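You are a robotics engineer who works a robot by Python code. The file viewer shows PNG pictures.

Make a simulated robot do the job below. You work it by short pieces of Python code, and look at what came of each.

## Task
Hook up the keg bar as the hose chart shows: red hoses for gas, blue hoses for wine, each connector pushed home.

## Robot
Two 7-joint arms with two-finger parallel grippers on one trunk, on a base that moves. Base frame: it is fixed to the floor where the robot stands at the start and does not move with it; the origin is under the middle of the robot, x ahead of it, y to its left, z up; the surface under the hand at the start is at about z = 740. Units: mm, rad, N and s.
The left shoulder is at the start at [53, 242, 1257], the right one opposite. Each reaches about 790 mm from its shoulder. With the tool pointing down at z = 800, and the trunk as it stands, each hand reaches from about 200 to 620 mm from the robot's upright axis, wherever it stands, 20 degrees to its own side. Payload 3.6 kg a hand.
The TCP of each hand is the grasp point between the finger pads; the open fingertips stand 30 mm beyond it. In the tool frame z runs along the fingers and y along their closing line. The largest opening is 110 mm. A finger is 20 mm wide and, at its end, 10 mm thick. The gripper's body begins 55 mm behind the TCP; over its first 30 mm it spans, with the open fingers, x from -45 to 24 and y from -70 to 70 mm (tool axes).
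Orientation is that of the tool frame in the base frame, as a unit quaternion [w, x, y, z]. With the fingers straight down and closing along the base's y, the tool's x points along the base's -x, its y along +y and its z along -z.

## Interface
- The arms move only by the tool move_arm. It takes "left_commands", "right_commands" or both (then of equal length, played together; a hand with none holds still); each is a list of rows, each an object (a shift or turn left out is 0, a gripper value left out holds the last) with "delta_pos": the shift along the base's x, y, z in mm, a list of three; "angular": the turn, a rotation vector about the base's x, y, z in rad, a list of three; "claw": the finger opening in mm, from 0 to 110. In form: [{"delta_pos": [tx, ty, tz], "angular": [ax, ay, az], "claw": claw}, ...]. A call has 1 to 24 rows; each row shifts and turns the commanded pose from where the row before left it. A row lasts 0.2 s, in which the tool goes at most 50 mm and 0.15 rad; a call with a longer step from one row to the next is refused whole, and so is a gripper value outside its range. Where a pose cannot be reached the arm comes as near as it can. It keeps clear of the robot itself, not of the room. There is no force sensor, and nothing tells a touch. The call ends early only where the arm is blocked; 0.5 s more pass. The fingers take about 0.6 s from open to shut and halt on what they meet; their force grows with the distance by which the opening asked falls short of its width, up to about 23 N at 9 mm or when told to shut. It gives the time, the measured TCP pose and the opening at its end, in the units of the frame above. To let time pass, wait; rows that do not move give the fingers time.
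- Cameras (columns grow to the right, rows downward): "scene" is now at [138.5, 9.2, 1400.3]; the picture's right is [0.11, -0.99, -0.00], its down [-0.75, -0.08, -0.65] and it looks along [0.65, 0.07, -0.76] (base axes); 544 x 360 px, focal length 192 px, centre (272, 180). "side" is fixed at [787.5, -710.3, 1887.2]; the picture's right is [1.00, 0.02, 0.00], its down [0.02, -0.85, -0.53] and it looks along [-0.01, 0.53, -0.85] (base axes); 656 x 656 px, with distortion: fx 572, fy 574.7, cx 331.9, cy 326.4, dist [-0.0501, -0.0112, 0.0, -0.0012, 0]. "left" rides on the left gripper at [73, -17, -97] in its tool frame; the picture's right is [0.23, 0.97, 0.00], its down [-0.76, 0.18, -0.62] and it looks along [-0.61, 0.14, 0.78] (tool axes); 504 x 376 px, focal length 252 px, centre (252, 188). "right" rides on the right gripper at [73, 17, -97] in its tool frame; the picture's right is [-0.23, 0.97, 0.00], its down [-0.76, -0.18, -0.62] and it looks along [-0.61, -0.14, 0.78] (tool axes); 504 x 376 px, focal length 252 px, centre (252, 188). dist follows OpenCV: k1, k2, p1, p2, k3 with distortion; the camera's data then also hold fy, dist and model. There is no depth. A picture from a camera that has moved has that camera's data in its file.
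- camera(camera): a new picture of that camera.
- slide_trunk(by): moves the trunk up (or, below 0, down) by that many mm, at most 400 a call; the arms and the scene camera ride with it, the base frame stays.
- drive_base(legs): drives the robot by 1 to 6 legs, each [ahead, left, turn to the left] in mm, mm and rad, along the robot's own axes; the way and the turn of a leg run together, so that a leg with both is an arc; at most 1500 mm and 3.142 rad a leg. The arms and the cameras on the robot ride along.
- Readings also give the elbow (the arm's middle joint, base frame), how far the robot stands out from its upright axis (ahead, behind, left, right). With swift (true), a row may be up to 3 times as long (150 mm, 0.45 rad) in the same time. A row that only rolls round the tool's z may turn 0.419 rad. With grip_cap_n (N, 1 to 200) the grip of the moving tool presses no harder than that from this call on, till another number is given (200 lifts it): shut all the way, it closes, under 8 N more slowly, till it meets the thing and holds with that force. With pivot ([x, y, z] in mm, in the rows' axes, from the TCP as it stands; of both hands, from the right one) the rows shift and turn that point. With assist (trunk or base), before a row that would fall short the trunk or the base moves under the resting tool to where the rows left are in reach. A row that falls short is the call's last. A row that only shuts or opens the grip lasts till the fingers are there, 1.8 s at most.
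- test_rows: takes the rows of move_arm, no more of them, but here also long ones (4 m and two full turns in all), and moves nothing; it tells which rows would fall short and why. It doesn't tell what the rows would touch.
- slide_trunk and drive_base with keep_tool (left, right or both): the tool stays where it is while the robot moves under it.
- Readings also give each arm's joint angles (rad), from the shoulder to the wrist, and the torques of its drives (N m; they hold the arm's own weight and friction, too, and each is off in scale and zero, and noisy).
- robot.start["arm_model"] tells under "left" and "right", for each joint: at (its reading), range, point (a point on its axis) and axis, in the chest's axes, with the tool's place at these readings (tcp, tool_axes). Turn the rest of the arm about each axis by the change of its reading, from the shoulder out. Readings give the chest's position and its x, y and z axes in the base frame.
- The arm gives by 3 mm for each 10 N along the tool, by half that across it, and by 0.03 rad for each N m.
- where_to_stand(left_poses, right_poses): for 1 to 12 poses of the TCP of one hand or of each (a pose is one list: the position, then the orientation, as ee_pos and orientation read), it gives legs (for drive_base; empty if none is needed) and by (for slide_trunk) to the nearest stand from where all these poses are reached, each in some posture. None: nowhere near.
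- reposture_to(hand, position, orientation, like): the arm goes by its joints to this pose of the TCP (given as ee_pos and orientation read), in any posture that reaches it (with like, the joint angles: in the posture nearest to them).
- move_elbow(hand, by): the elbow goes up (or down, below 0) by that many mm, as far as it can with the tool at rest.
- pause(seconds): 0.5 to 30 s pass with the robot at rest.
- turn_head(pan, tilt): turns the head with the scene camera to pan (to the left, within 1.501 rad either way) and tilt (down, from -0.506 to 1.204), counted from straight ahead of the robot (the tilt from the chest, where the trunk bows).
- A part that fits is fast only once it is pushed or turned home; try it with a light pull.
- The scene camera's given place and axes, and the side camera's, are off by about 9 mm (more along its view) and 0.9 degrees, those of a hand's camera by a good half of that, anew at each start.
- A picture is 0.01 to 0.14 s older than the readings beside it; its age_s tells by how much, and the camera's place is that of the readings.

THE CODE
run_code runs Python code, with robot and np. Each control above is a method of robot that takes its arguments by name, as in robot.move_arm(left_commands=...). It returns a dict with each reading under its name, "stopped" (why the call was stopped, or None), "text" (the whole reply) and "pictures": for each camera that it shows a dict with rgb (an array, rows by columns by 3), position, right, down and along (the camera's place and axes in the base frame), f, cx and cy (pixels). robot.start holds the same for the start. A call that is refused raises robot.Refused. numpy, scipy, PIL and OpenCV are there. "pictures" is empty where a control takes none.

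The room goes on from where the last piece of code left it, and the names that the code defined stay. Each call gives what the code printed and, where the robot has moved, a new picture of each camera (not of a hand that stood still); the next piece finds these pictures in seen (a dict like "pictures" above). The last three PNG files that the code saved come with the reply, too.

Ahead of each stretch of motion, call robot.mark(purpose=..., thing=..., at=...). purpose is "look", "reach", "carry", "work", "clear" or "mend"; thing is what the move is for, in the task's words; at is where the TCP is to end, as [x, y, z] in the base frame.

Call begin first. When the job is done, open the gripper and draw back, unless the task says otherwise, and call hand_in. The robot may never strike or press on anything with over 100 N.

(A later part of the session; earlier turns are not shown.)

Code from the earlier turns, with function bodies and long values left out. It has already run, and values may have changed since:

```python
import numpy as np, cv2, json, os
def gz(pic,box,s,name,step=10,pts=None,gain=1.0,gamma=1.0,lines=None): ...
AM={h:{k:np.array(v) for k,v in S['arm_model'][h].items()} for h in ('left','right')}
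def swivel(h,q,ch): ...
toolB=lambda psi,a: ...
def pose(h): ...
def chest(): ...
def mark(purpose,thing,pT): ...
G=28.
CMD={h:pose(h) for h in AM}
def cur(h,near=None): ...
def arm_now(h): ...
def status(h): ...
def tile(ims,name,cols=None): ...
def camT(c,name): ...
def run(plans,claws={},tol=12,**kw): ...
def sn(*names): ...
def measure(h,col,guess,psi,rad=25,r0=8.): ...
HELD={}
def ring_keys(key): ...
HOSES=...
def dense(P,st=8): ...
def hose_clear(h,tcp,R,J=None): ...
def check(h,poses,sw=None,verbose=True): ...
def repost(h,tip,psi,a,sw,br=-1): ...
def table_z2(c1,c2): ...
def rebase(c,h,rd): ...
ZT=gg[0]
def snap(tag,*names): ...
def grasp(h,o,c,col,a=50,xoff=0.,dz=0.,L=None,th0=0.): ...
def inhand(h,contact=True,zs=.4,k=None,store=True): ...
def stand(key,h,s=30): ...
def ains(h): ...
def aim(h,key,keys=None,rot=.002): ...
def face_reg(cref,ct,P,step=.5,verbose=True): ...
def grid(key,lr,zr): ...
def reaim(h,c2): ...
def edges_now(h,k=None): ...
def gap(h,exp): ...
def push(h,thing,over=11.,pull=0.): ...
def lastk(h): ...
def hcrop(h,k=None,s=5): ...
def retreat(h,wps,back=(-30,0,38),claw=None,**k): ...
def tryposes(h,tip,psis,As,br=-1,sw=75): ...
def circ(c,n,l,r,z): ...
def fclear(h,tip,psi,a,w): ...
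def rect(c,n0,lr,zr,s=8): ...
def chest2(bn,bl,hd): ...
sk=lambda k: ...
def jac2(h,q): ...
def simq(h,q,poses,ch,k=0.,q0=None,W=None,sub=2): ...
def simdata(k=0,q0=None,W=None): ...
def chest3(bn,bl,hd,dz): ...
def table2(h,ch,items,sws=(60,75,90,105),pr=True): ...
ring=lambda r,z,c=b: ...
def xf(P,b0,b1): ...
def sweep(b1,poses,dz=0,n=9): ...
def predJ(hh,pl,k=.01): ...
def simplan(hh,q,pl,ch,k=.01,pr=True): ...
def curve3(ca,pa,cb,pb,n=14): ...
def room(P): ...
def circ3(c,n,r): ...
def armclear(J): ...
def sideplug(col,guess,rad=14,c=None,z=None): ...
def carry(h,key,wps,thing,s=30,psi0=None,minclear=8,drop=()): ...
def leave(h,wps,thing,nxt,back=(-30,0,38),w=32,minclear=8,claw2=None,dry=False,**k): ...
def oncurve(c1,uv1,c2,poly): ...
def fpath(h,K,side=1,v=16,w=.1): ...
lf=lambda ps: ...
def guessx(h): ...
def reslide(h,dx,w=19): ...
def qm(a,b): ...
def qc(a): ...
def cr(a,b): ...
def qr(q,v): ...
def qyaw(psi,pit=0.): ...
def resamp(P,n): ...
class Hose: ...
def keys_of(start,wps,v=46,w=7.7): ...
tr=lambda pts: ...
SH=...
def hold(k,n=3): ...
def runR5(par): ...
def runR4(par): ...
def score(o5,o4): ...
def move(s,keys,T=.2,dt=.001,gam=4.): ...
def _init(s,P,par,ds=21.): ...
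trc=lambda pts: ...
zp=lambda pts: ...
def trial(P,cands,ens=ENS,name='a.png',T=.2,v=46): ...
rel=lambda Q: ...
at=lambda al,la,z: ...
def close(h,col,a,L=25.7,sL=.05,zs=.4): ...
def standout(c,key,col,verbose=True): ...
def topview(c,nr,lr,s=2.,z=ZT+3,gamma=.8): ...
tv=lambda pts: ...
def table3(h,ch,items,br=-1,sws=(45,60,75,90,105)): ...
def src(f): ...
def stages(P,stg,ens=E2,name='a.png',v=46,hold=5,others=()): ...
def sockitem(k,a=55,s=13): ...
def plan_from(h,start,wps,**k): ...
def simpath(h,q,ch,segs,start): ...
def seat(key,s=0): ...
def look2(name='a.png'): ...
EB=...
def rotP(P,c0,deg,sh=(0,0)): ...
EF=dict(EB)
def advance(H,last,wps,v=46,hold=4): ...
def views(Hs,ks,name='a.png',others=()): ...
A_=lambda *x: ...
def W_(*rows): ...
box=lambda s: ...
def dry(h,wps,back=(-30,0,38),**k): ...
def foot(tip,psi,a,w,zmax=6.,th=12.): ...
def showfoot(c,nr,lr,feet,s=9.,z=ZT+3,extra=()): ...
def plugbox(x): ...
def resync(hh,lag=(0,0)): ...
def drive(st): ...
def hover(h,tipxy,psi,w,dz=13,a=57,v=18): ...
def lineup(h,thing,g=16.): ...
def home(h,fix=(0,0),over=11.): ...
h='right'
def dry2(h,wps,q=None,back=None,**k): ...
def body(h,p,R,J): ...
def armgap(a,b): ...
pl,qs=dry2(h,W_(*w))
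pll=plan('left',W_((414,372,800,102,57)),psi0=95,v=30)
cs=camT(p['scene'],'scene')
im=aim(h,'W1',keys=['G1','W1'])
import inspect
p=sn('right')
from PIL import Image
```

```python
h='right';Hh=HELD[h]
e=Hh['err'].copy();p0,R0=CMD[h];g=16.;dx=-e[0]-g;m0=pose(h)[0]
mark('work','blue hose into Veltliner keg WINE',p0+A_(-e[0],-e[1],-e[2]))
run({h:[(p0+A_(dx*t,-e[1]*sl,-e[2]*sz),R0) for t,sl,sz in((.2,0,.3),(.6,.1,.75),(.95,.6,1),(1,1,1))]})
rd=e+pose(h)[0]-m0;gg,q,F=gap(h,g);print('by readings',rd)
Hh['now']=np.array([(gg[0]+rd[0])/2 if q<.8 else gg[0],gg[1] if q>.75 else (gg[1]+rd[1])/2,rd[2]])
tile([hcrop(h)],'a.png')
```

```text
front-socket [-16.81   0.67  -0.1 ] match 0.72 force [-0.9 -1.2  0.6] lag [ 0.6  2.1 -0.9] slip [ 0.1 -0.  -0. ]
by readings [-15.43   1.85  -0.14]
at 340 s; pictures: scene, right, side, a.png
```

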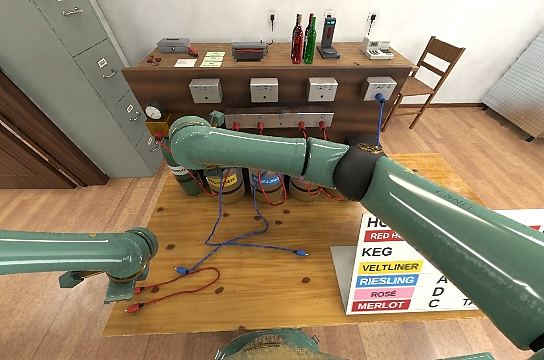

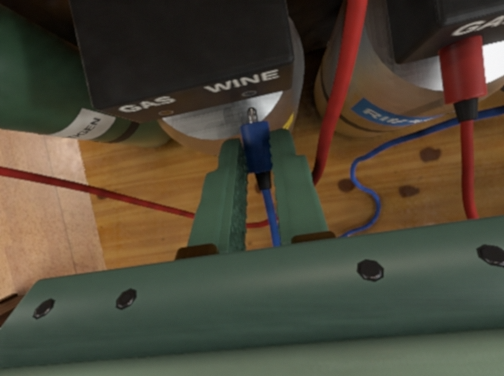

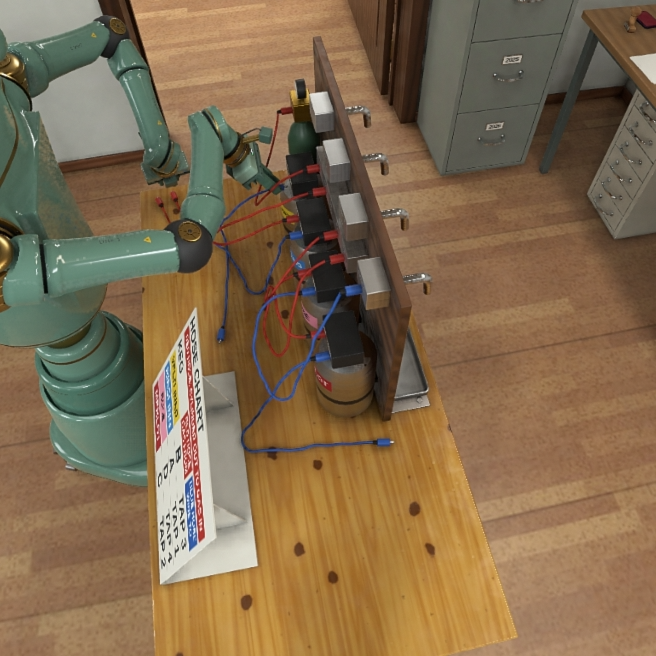

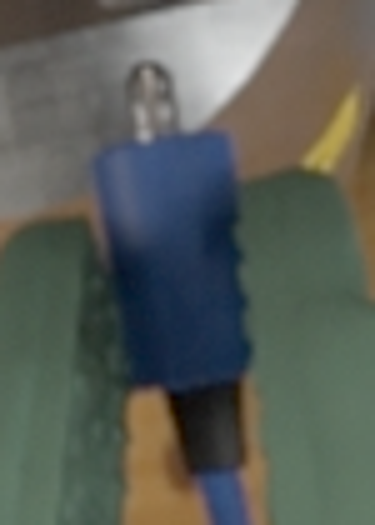

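```python
old=dict(Hh)
im=aim(h,'W1',keys=['G1','W1']);tile([im],'a.png');print(Hh['err'])
```

```text
edge change since grasp [-0.2 -0.3 -0.3]
rings ['G1', 'W1'] cam shift [-0.64 -0.97 -0.63] [ 0.   -0.02  0.08] res 0.09 sd z 0.36
offset to socket [-16.59   0.77  -0.29] axis [0.08 0.07]
[-16.59   0.77  -0.29]
at 340 s; pictures: a.png
```

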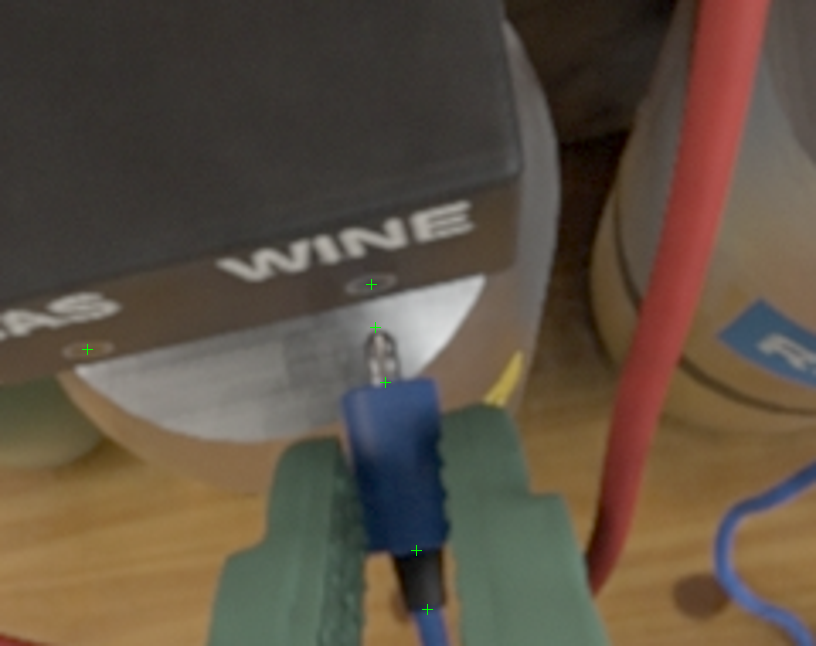

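```python
Hh['now']=Hh['err'].copy()
home(h,fix=(-0.2,0.2))
```

```text
front-socket [-2.18  0.29  1.18] match 0.94 force [11.1  4.  -0.6] lag [-3.1  1.1 -0.1] slip [ 0.  -0.4 -0. ]
front-socket [-0.2   0.38  0.99] match 0.93 force [27.8  9.  -0.9] lag [-9.5  1.  -0. ] slip [ 0.4 -0.7 -0.1]
front-socket [-0.2   0.27  1.3 ] match 0.92 force [ 3.3  2.2 -1.6] lag [ 0.9  0.9 -0.5] slip [ 0.  -0.9 -0.2]
right tip [706.08 112.26 958.74] psi,a [ 0.2 56.5] lag [ 0.95  0.85 -0.53] [0.15 0.24 0.18] w 14.6 sw 111 q [ 1.35 -0.09 -1.4   1.25  1.21 -1.85 -1.19] [(18, 'grip-plugW1'), (54, 'cam-tap1')]
W1 [26.71 35.69]
at 342 s; pictures: scene, right, side, a.png
```

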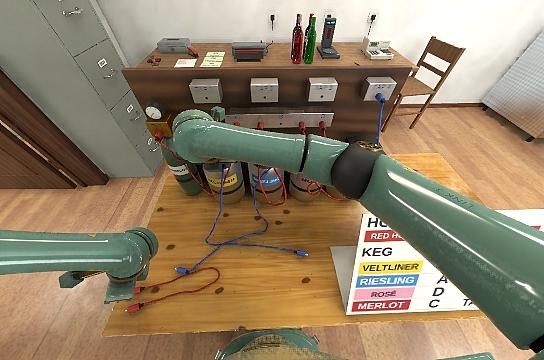

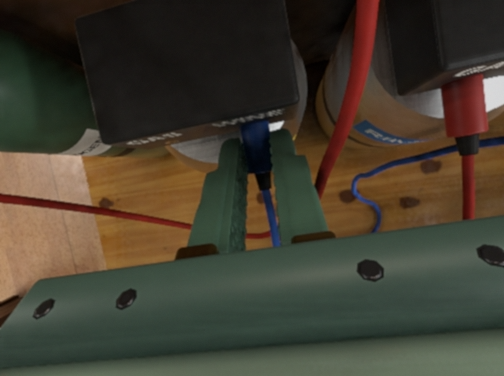

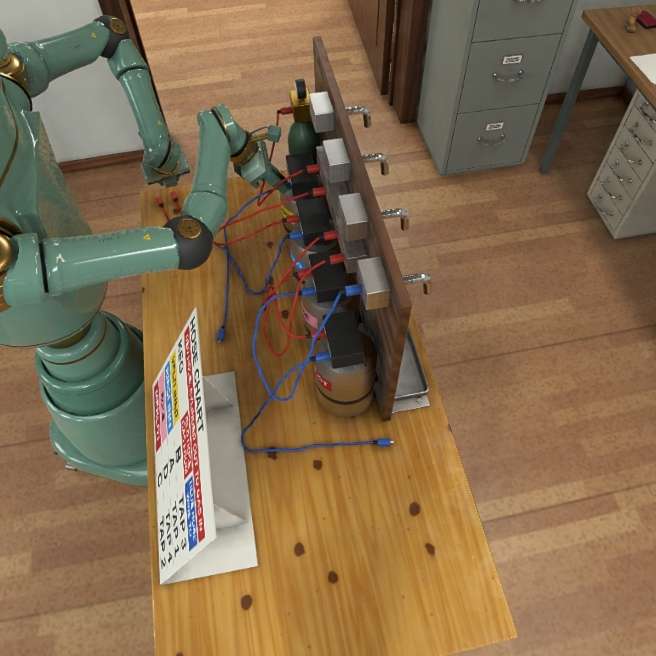

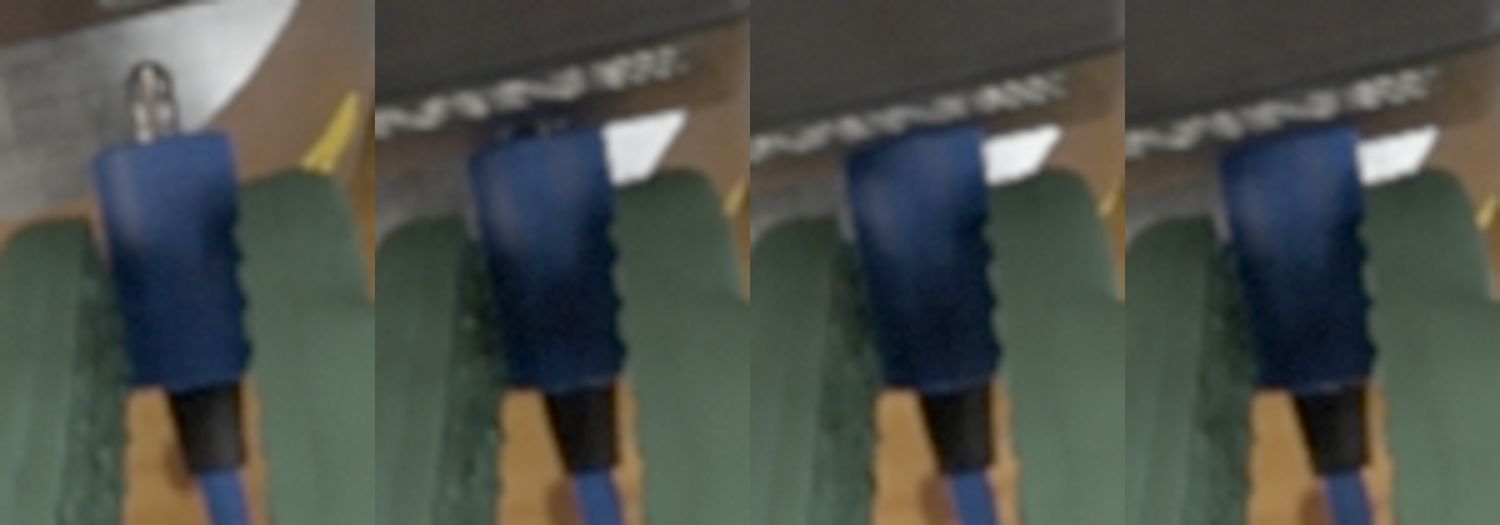

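```python
ch=chest()
def simfrom(h,q,start,wps):
    pl=plan_from(h,start,wps);qs,Js=simplan(h,q,pl,ch,pr=False);return pl,qs,Js
qL=arm_now('left')[0]
segs=[W_((414,371,760,102,57),(450,330,880,80,57),(600,200,985,15,57),(677,160,960,0,57)),
      W_((677,160,960,0,57),(620,200,1000,10,57),(470,300,830,90,57),(460,290,760,95,57)),
      W_((460,290,760,95,57),(480,260,900,70,57),(580,100,1080,15,57),(690,-45,1075,0,57),(765,-59,1036,0,57))]
LP=[]
q=qL
for s in segs:
    pl,qs,Js=simfrom('left',q,s[0],s[1:]);q=qs[-1];LP+=[('left',p_,R_,J) for (p_,R_),J in zip(pl,Js)]
    lo,hi=AM['left']['range'].T;print(len(pl),np.minimum(qs-lo,hi-qs).min().round(2))
qR=arm_now('right')[0];st=(cur('right',0))
for cand in [(520,-150,1100,-30,57),(560,-230,1110,-20,57),(600,-250,1130,0,57),(520,-220,1100,-60,57),(500,-200,1090,-90,57),(620,-300,1120,-10,57),(560,-280,1110,-40,57)]:
    wps=W_((676,118,997,0,57),(630,90,1085,0,57),(590,-60,1115,cand[3]*.4,57),cand)
    pl,qs,Js=simfrom('right',qR,st,wps)
    lo,hi=AM['right']['range'].T
    g=[armgap(('right',*pl[-1],Js[-1]),x) for x in LP]
    print(cand,len(pl),'margin',np.minimum(qs-lo,hi-qs).min().round(2),'sw',round(swivel('right',qs[-1],ch)),'gap',min(g),np.argmin(g),min(armclear(J) for J in Js),min(hose_clear('right',p_,R_,J)[0] for (p_,R_),J in list(zip(pl,Js))[3:]))
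```

```text
16 0.12
16 0.2
18 0.14
(520, -150, 1100, -30, 57) 11 margin 0.07 sw 77 gap 21 45 (76, 'chart') (79, 'grip-A')
(560, -230, 1110, -20, 57) 13 margin 0.03 sw 94 gap 69 47 (76, 'chart') (81, 'grip-A')
(600, -250, 1130, 0, 57) 13 margin 0.14 sw 110 gap 84 47 (76, 'chart') (78, 'grip-A')
(520, -220, 1100, -60, 57) 14 margin 0.16 sw 69 gap 11 45 (76, 'chart') (80, 'grip-A')
(500, -200, 1090, -90, 57) 17 margin 0.19 sw 57 gap -43 46 (76, 'chart') (80, 'grip-A')
(620, -300, 1120, -10, 57) 14 margin 0.15 sw 107 gap 122 48 (76, 'chart') (79, 'grip-A')
(560, -280, 1110, -40, 57) 14 margin 0.1 sw 88 gap 74 46 (76, 'chart') (81, 'grip-A')
at 342 s; pictures: none, as the robot has not moved
```

```python
wps=W_((635,100,1080,0,57),(595,-60,1120,-4,57),(605,-275,1125,-10,57))
pl=leave('right',wps,'blue hose at Veltliner WINE',None,back=(-30,5,38),w=24,claw2=32.,dry=True)
print([hose_clear('right',p_,R_)[0] for p_,R_ in pl])
leave('right',wps,'blue hose at Veltliner WINE',None,back=(-30,5,38),w=24,claw2=32.)
o,c=measure('left','R',[417,361],102,r0=7.5)
pics=look2()
```

```text
right 14 rows; clear ((37, 'grip-plugW1'), 0) hose ((47, 'grip-IN'), 2) | every row is in reach
sim sw [111 112 111 109 105 100  98  97  98  99 102 104 106 106] margin 0.16 row 11 joint 4 arm (75, 'chart') all (37, 'grip-plugW1') hose (6, 'grip-IN')
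[(-10, 'grip-IN'), (6, 'grip-IN'), (47, 'grip-IN'), (87, 'grip-IN'), (92, 'grip-A'), (83, 'grip-A'), (85, 'grip-A'), (89, 'grip-A'), (95, 'grip-A'), (115, 'grip-A'), (142, 'grip-C'), (149, 'grip-P3'), (136, 'grip-P3'), (131, 'grip-P3')]
right 14 rows; clear ((37, 'grip-plugW1'), 0) hose ((47, 'grip-IN'), 2) | every row is in reach
sim sw [111 112 111 109 105 100  98  97  98  99 102 104 106 106] margin 0.16 row 11 joint 4 arm (75, 'chart') all (37, 'grip-plugW1') hose (6, 'grip-IN')
right tip [ 605.54 -274.11 1124.62] psi,a [-10.1  57. ] lag [ 0.54  0.87 -0.38] [ 0.14 -0.02 -0.14] w 31.6 sw 105 q [ 1.46  1.14 -0.98  2.35  2.   -2.26 -1.03] [(153, 'grip-plugT4'), (167, 'upper-chart')]
(164, 'chart')
found P [417.77 360.72 749.72] psi 103.2 pit 0.0 r 8.01 L 26.85 n [13, 13, 11, 11] rms 0.49
at 347 s; pictures: scene, right, side, a.png
```

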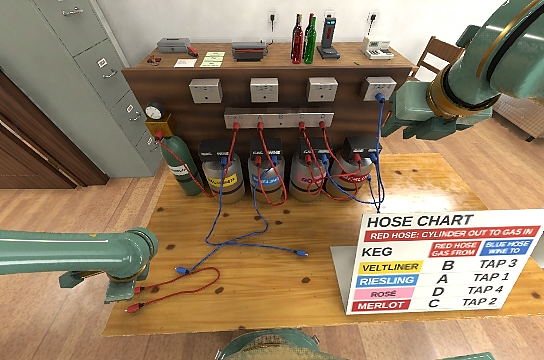

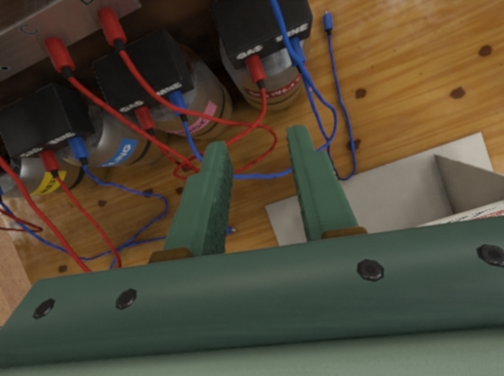

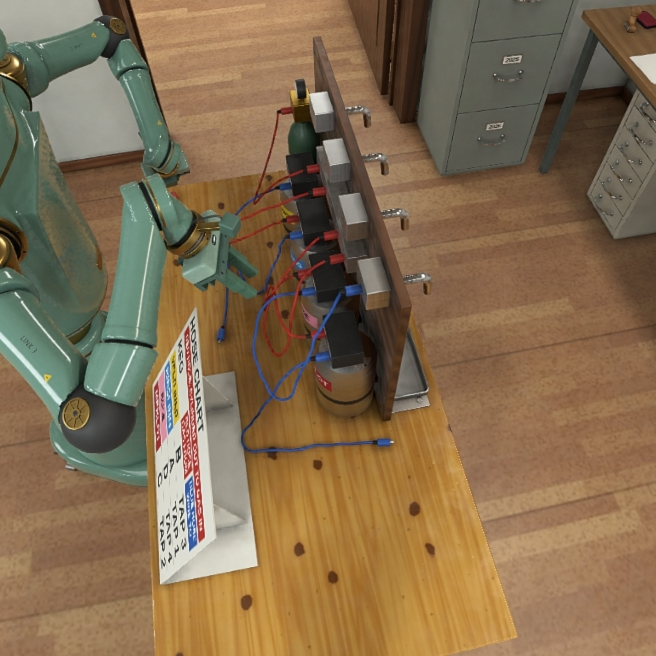

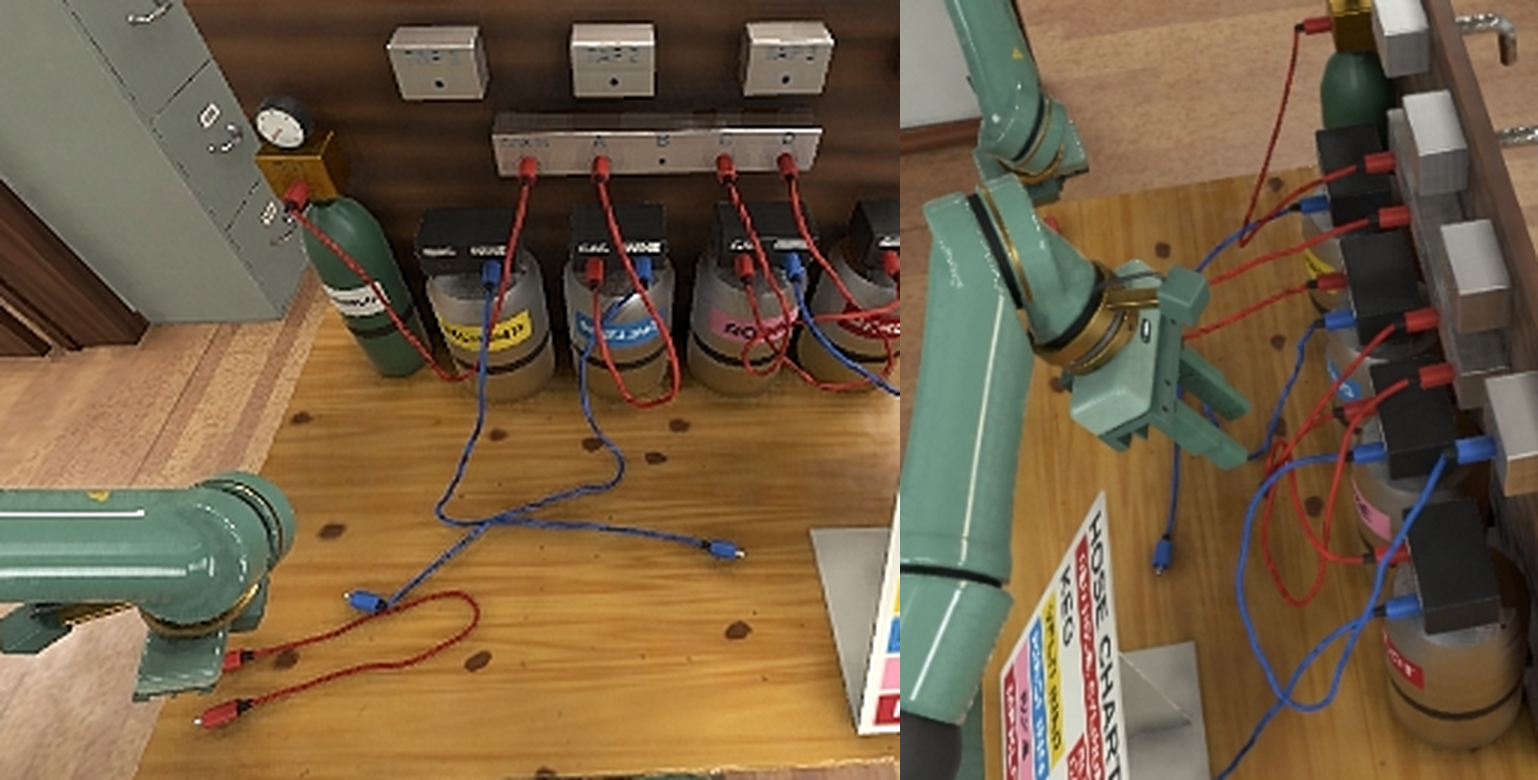

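```python
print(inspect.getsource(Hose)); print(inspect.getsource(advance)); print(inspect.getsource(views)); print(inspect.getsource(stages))
print(np.round(SH['R1'])); print(EF,EB)
pics=sn('scene','left') if False else None
im=topview(camT(sn('scene')['scene'],'scene'),(320,640),(-150,420),2) 
tile([im],'a.png')
Image.fromarray(sn('left')['left']['rgb']).resize((1008,752)).save('b.png')
```

```text
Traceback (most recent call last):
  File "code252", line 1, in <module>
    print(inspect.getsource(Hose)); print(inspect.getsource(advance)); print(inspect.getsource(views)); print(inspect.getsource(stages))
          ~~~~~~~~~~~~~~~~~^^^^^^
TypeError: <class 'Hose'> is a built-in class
at 347 s; pictures: none, as the robot has not moved
```

```python
p=sn('scene','left')
im=topview(camT(p['scene'],'scene'),(320,640),(-150,420),2) 
im.save('a.png')
Image.fromarray(p['left']['rgb']).resize((1008,752)).save('b.png')
table3('left',chest(),[('t%d'%ps,(n_,l_,752),ps,57) for n_,l_ in((380,345),(420,310)) for ps in (100,120,135,150,165)])
```

```text
t100  d366  |                   | m 0.16  141 table | m 0.47  141 table | m 0.48  141 table | m 0.46  141 table
t120  d391  |                   | m 0.22  141 table | m 0.54  141 table | m 0.59  141 table | m 0.42  141 table
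t135  d408  |                   | m 0.26  141 table | m 0.60  141 table | m 0.66  141 table | m 0.44  141 table
t150  d424  | m 0.02  141 table | m 0.31  141 table | m 0.67  141 table | m 0.74  141 table | m 0.47  141 table
t165  d437  | m 0.04  141 table | m 0.35  141 table | m 0.74  141 table | m 0.80  141 table | m 0.53  141 table
t100  d394  |                   | m 0.17  141 table | m 0.44  141 table | m 0.60  141 table | m 0.45  141 table
t120  d420  |                   | m 0.23  141 table | m 0.51  141 table | m 0.72  141 table | m 0.44  141 table
t135  d437  | m 0.01  141 table | m 0.26  141 table | m 0.56  141 table | m 0.76  141 table | m 0.46  141 table
t150  d451  | m 0.04  141 table | m 0.30  141 table | m 0.61  141 table | m 0.81  141 table | m 0.51  141 table
t165  d462  | m 0.06  141 table | m 0.34  141 table | m 0.67  141 table | m 0.86  141 table | m 0.58  141 table
at 347 s; pictures: a.png, b.png
```

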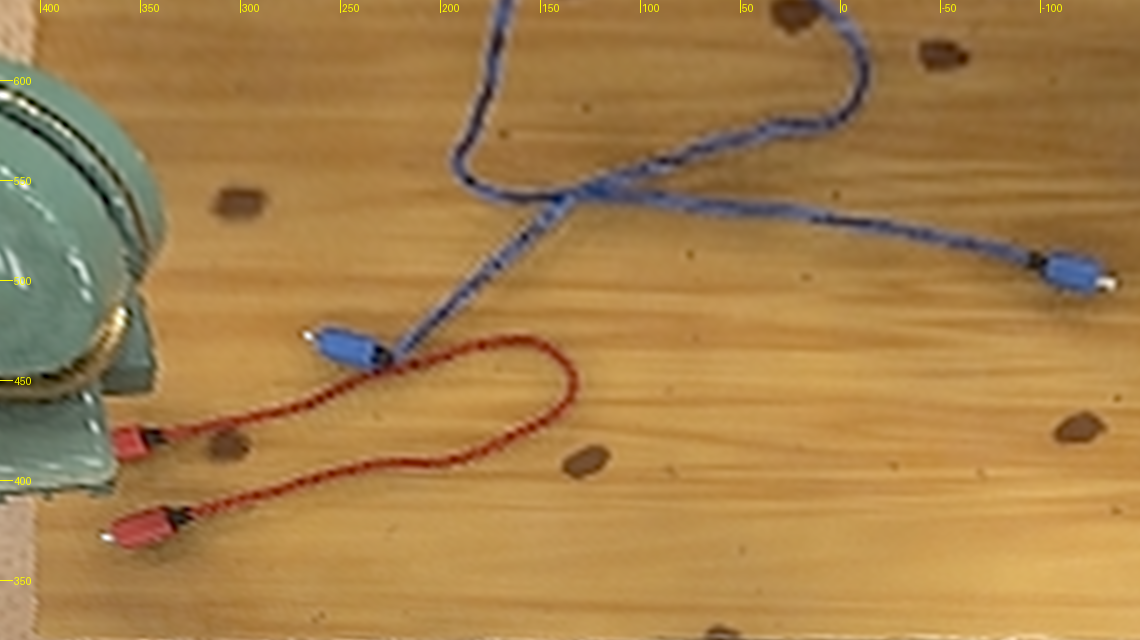

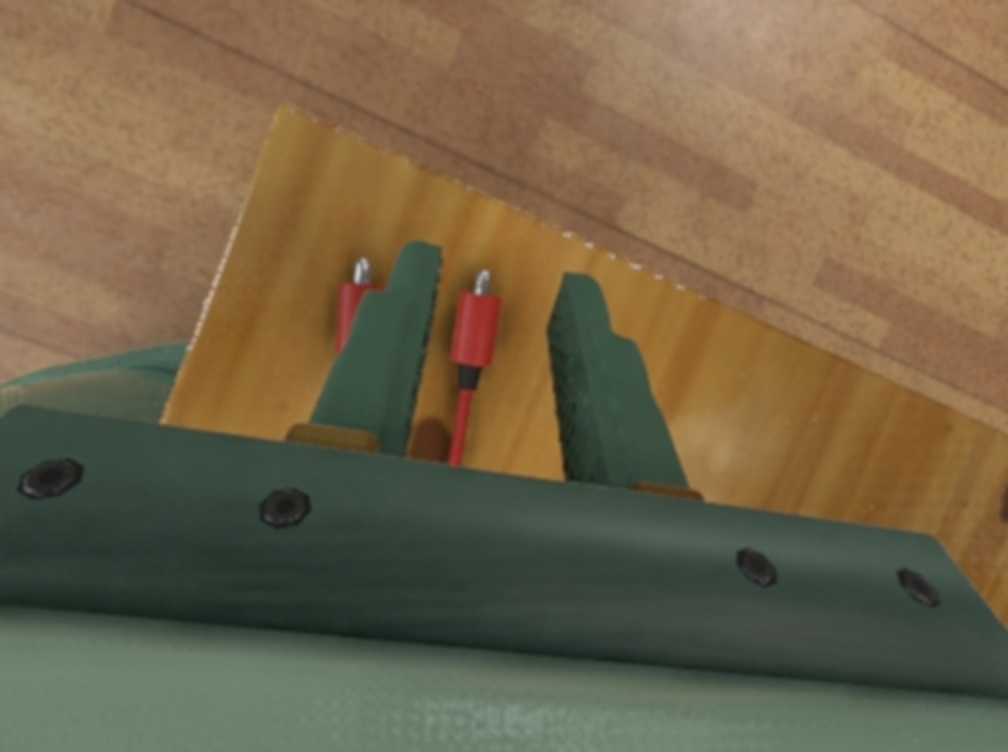

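```python
SH['R1']=np.array([[422,338],[435,280],[452,235],[467,185],[470,158],[459,138],[442,134],[426,150],[411,190],[407,235],[394,280],[382,326]],float)
SH['B1']=np.array([[640,15],[610,-10],[580,0],[574,35],[556,90],[541,135],[500,180],[462,222],[466,247]],float)
SH['B3']=np.array([[640,165],[590,178],[556,190],[541,150],[541,100],[532,10],[510,-95]],float)
P=np.vstack([[[417.8,360.7]],SH['R1'],[[376,349]]])
import traceback
```

```text
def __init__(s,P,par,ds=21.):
at 347 s; pictures: none, as the robot has not moved
```

```python
import time;t0=time.time()
st=(417.8,360.7,750,103,)
paths={'a':[(430,345,790,95),(520,270,900,50),(620,185,975,10),(672,160,968,0),(706,160,958,0)],
       'b':[(425,345,810,100),(480,250,900,55),(600,175,975,10),(672,160,968,0),(706,160,958,0)]}
Hs=[];ks=[]
for nm,w in paths.items():
    for E in (EF,EB):
        H=Hose(SH['R1'],E);k=advance(H,st,w);Hs.append(H);ks.append(k)
views(Hs,ks,others=('B1','B3'));print(time.time()-t0)
qL=arm_now('left')[0]
for nm,w in paths.items():
    q=simpath('left',qL,chest(),[('down',W_((417,361,752,103,57))),(nm,W_(*[(*x,57) for x in w]))],cur('left',100))
```

```text
n [425. 435. 450. 500. 527.] l [258. 275. 297. 306. 314.] z [749. 749. 749. 749. 749.] psi [140. 147. 153. 154. 160.]
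n [429. 444. 477. 513. 577.] l [255. 301. 310. 315. 331.] z [749. 749. 749. 749. 750.] psi [112. 130. 144. 145. 146.]
n [425. 435. 456. 499. 521.] l [250. 258. 293. 302. 313.] z [749. 749. 749. 749. 749.] psi [141. 150. 156. 160. 162.]
n [428. 447. 479. 510. 565.] l [246. 293. 300. 310. 321.] z [749. 749. 749. 749. 749.] psi [117. 130. 143. 144. 146.]
13.569028615951538
  down  rows  3 margin  0.41 (row 0 j3) sw  70 arm (141, 'table') hose (168, 'wrist-IN')
  a     rows 16 margin  0.23 (row 8 j4) sw  89 arm (140, 'tap1') hose (27, 'grip-IN')
  down  rows  3 margin  0.41 (row 0 j3) sw  70 arm (141, 'table') hose (168, 'wrist-IN')
  b     rows 18 margin  0.14 (row 10 j4) sw  92 arm (140, 'tap1') hose (25, 'grip-IN')
at 347 s; pictures: a.png
```

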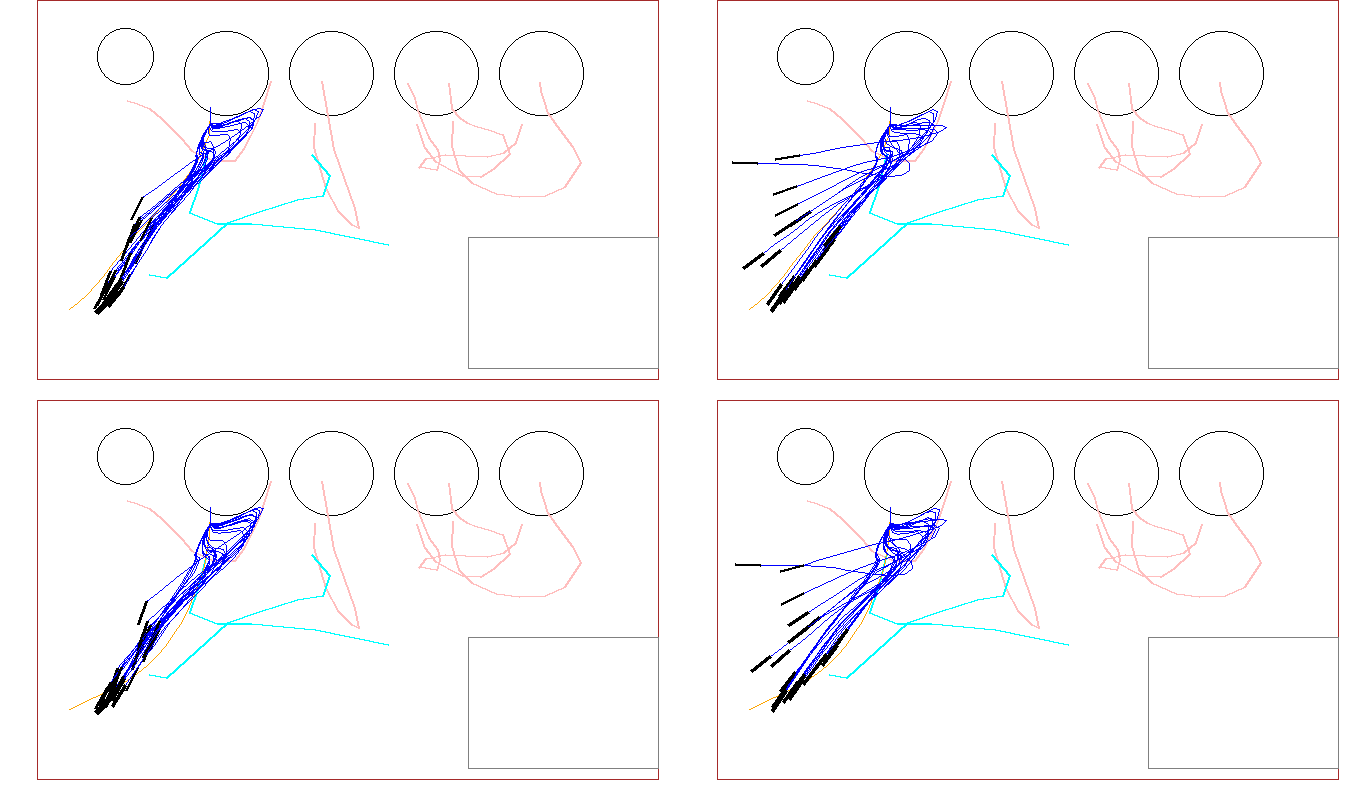

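```python
h='left'
mark('reach','red hose for Veltliner gas',A_(418,361,750)-G*toolB(103,57)[:,2])
Hh=grasp(h,o,c,'R',a=57,L=25.7,xoff=-2.5)
guessx(h);ims=inhand(h,contact=True,zs=.4);print(Hh)
tile(ims if isinstance(ims,list) else [ims],'a.png')
```

```text
left tip [417.24 358.06 749.8 ] psi,a [103.1  56.7] lag [ 0.85 -0.96  1.35] [ 0.34 -0.13 -0.1 ] w 14.7 sw 69 q [ 1.3   0.78 -2.15  1.91  1.49 -1.83  0.61] [(33, 'grip-table'), (100, 'wrist-table')]
tilt fit x 2.79 z -0.27 pitch -1.2 L 25.68  pin z -0.65 res [ 0.9  0.4  0.5 -1.8 -1.3 -0.5 -0.1]
{'col': 'R', 'r': 7.5249999999999995, 'L': np.float64(25.67529525721965), 'a': 57, 'x': np.float64(2.7946035875240813), 'th': np.float64(-0.020531408292346794), 'sL': 0.05, 'z': np.float64(-0.2666635412069433), 'pic': '187', 'z0': np.float64(-0.03876650293784767)}
at 349 s; pictures: scene, left, side, a.png
```

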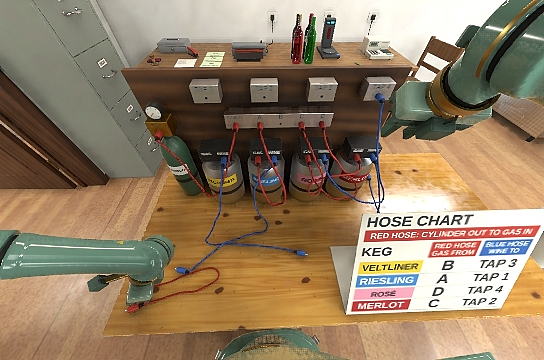

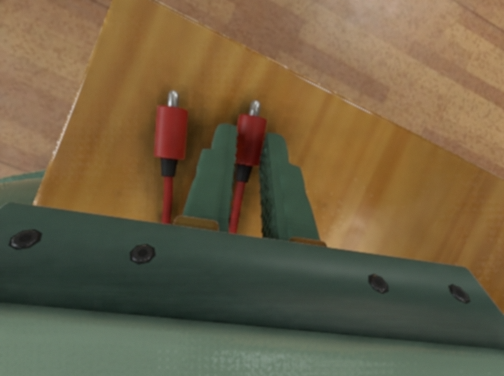

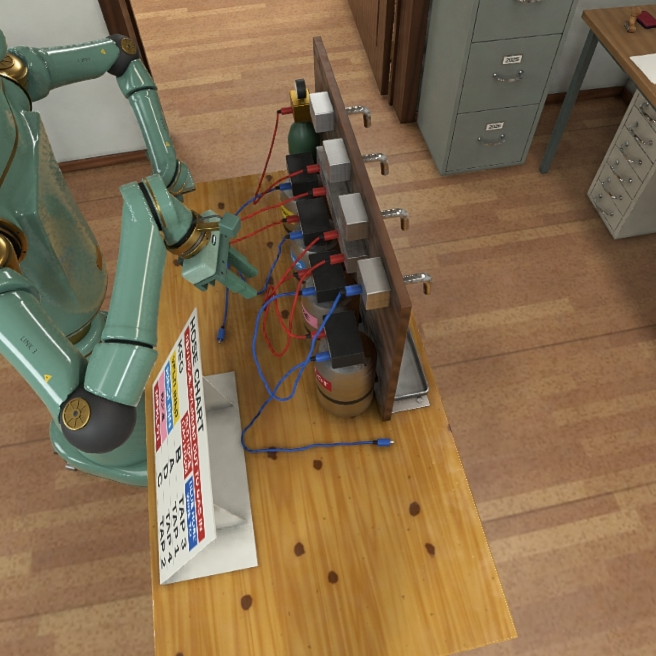

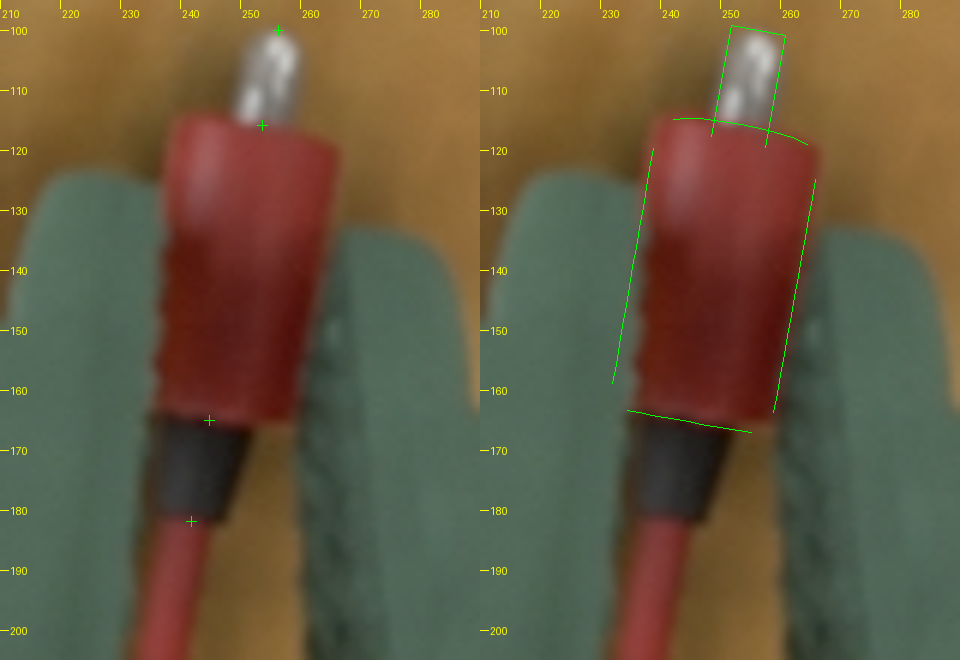

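```python
carry(h,'G1',[(A_(428,348,788),96,57),(A_(520,270,900),50),(A_(622,184,972),9)],'red hose to Veltliner GAS',s=28)
im=aim(h,'G1',keys=['G1']);tile([im],'b.png');pics=look2()
```

```text
sim sw [70 72 73 74 75 76 77 78 79 80 81 82 84 85 86 87] margin 0.23 row 9 joint 4 arm (156, 'table') all (34, 'grip-plugW1') hose (24, 'grip-IN')
left 16 rows; clear ((34, 'grip-plugW1'), 15) hose ((24, 'grip-IN'), 15) | every row is in reach
left tip [677.49 159.34 960.7 ] psi,a [ 0.2 55.6] lag [ 1.42 -0.68  1.97] [ 0.05 -0.22  0.17] w 14.7 sw 84 q [ 1.63  0.62 -1.77  1.92  1.25 -1.44 -1.32] [(35, 'grip-plugW1'), (85, 'cam-tap1')]
(168, 'plugW1')
edge change since grasp [-0.4 -0.2 -0.2]
rings ['G1'] cam shift [ 0.02 -0.26  0.03] [-0.  0.  0.] res 0.00 sd z 1.42
offset to socket [-26.55  -0.6    1.86] axis [0.11 0.19]
at 353 s; pictures: scene, left, side, b.png, a.png
```

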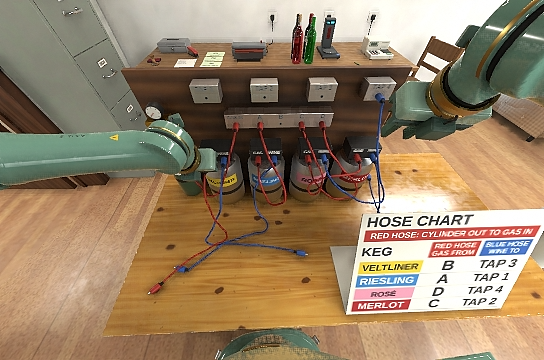

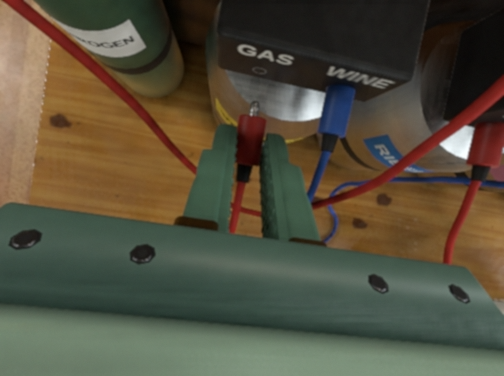

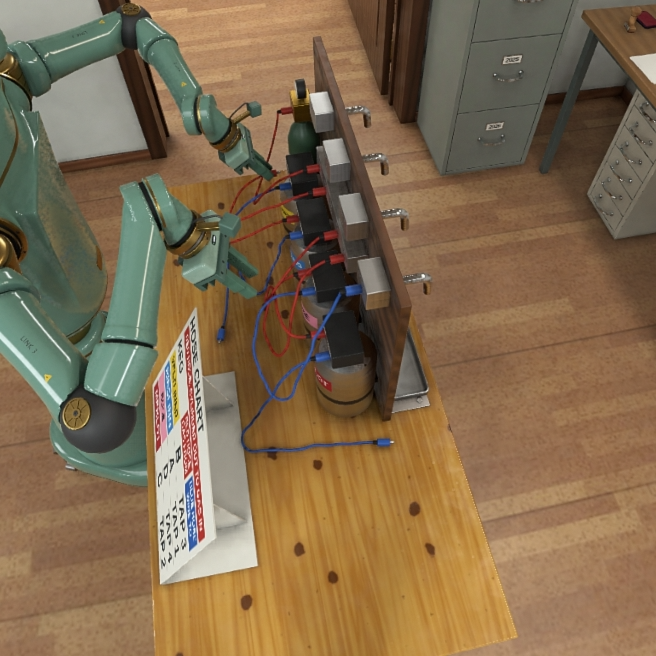

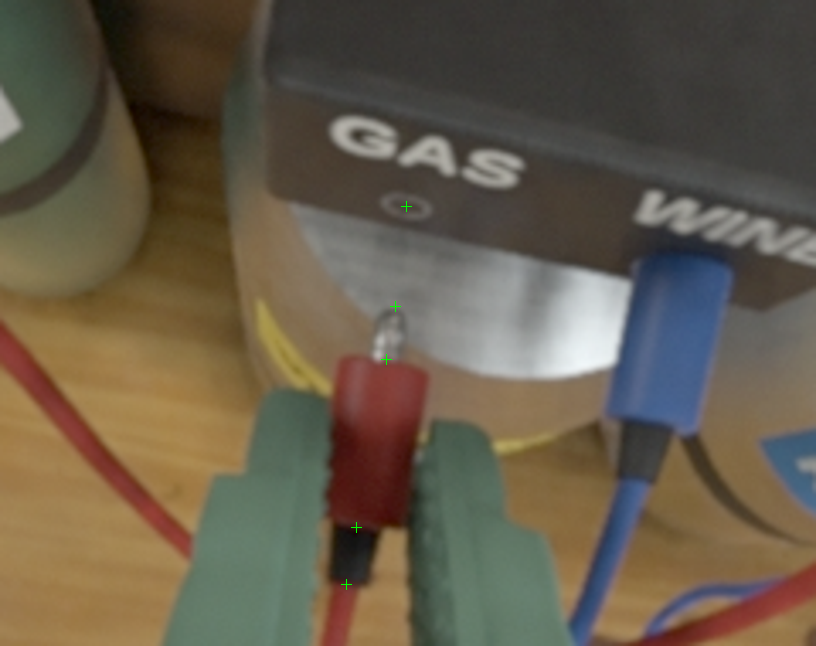

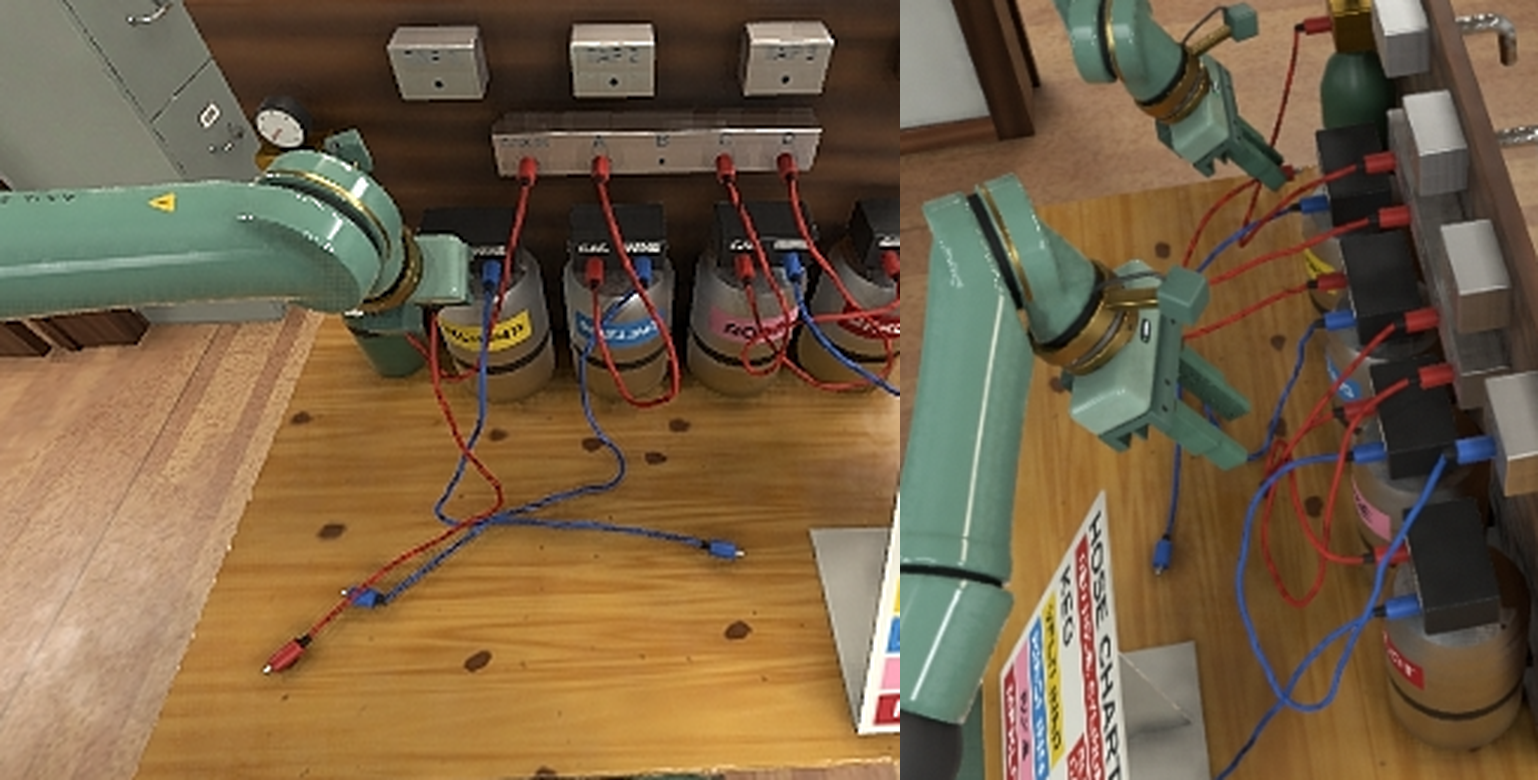

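```python
gg,q=lineup(h,'red hose into Veltliner GAS');print(Hh['now'])
if abs(Hh['now'][1])<1.0 and abs(Hh['now'][2])<1.2: home(h,fix=(-.6*Hh['now'][1],-.6*Hh['now'][2]))
```

```text
front-socket [-16.86  -0.32  -0.68] match 0.94 force [ 0.5 -0.6  0.5] lag [ 0.2 -1.6  0.4] slip [-0.1  0.1  0. ]
by readings [-17.22  -0.97  -1.54]
[-16.86  -0.32  -1.54]
at 354 s; pictures: scene, left, side
```

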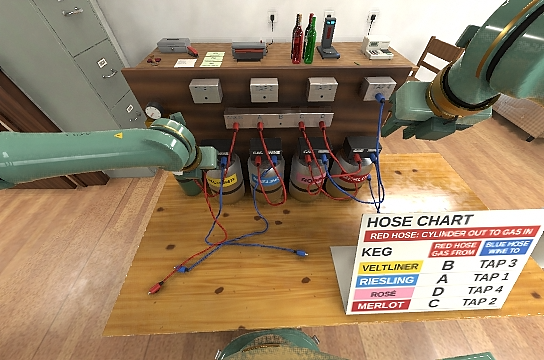

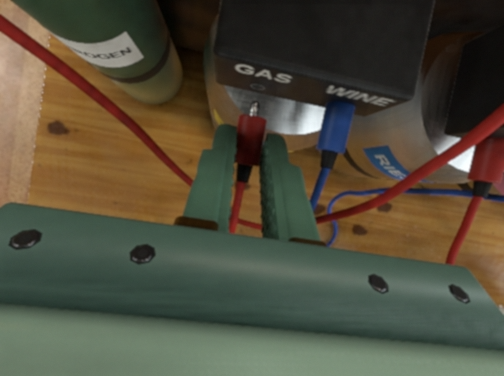

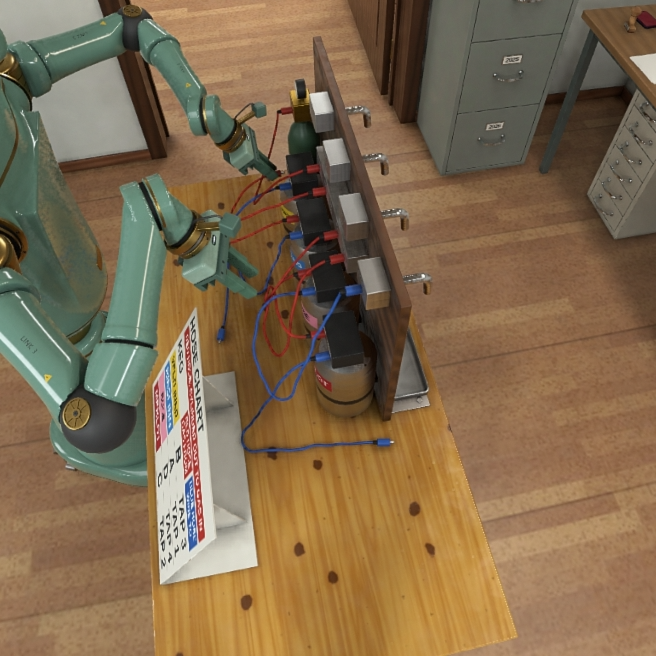

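```python
home(h,fix=(0.2,1.2))
```

```text
front-socket [-4.25  0.43  0.98] match 0.94 force [11.2 -2.9 -1.2] lag [-4.7 -0.6  1.6] slip [ 0.5 -0.3 -0. ]
front-socket [-0.27  0.27  0.66] match 0.92 force [25.  -3.9 -3.9] lag [-10.2  -0.1   3.5] slip [ 0.4 -0.5 -0.1]
front-socket [-0.48  0.34  0.88] match 0.92 force [ 2.2 -3.4 -1.9] lag [-0.7 -0.7  0.7] slip [ 0.5 -0.5 -0.2]
left tip [702.74 160.23 958.74] psi,a [ 0.3 55.8] lag [-0.65 -0.68  0.73] [ 0.15 -0.01  0.32] w 14.7 sw 84 q [ 1.62  0.59 -1.75  1.8   1.27 -1.4  -1.4 ] [(19, 'grip-plugG1'), (59, 'cam-tap1')]
G1 [26.88 35.79]
at 357 s; pictures: scene, left, side, a.png
```

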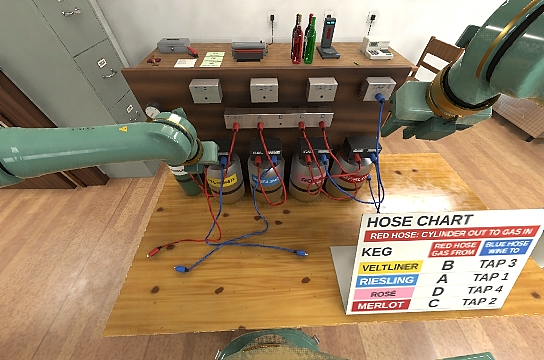

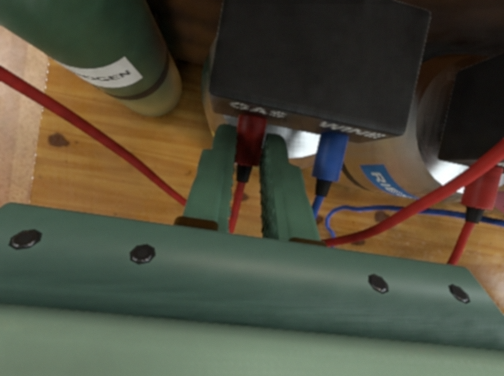

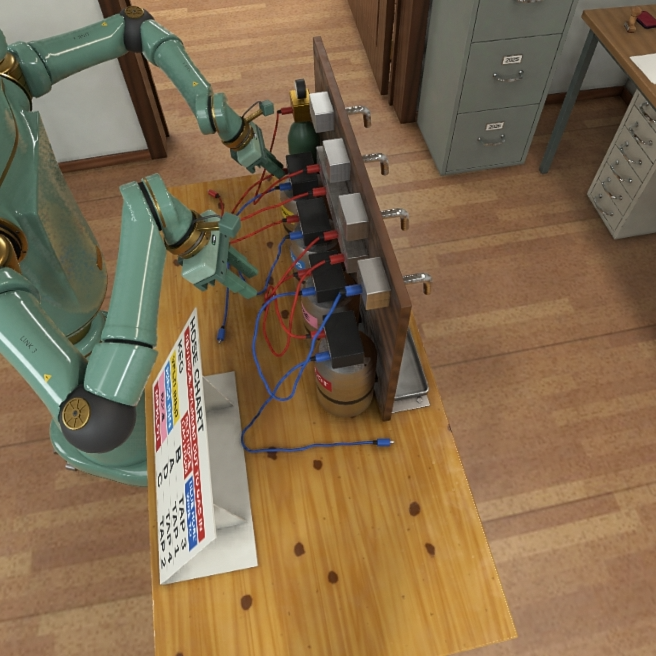

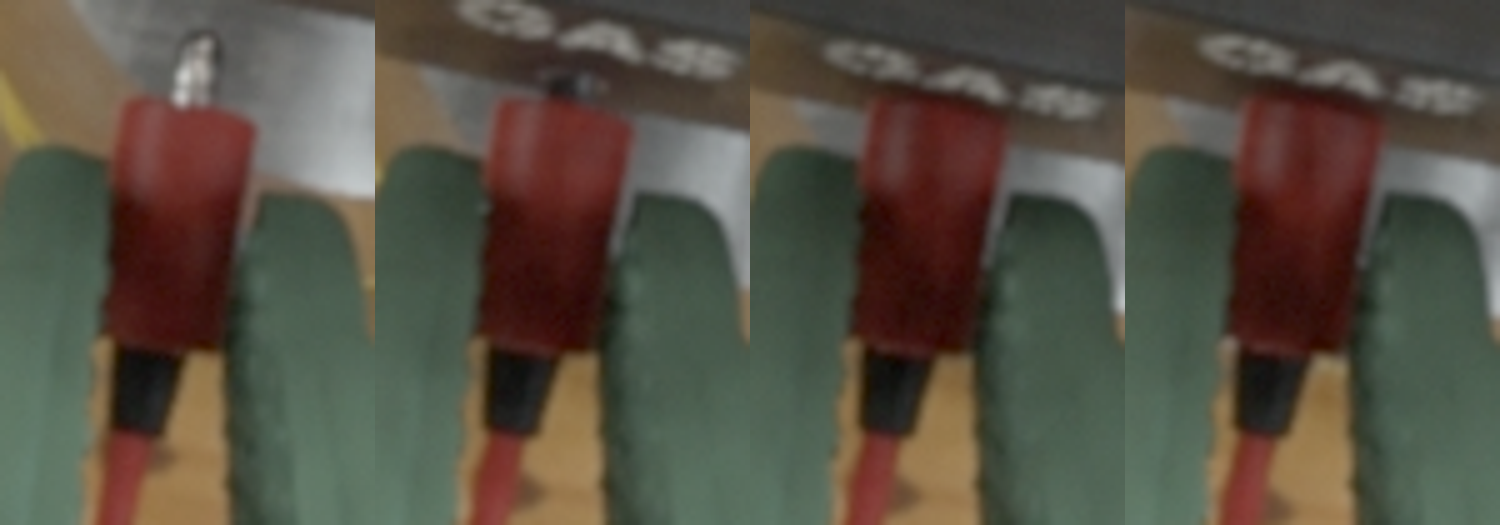

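```python
for k,col in(('G1','R'),('W1','B'),('G2','R')):
    try: standout(Hh['cnow'],k,col)
    except Exception as e: print(k,e)
p=sn('scene','side')
im=topview(camT(p['scene'],'scene'),(320,700),(-150,420),2,z=ZT+7); im.save('a.png')
c=Hh['cnow'];gz(c,(210,90,370,200),7,'b.png',step=0,gamma=.7)
```

```text
G1 [26.88 35.79]
W1 [26.4  35.61]
G2 [26.03 35.39]
at 357 s; pictures: a.png, b.png
```

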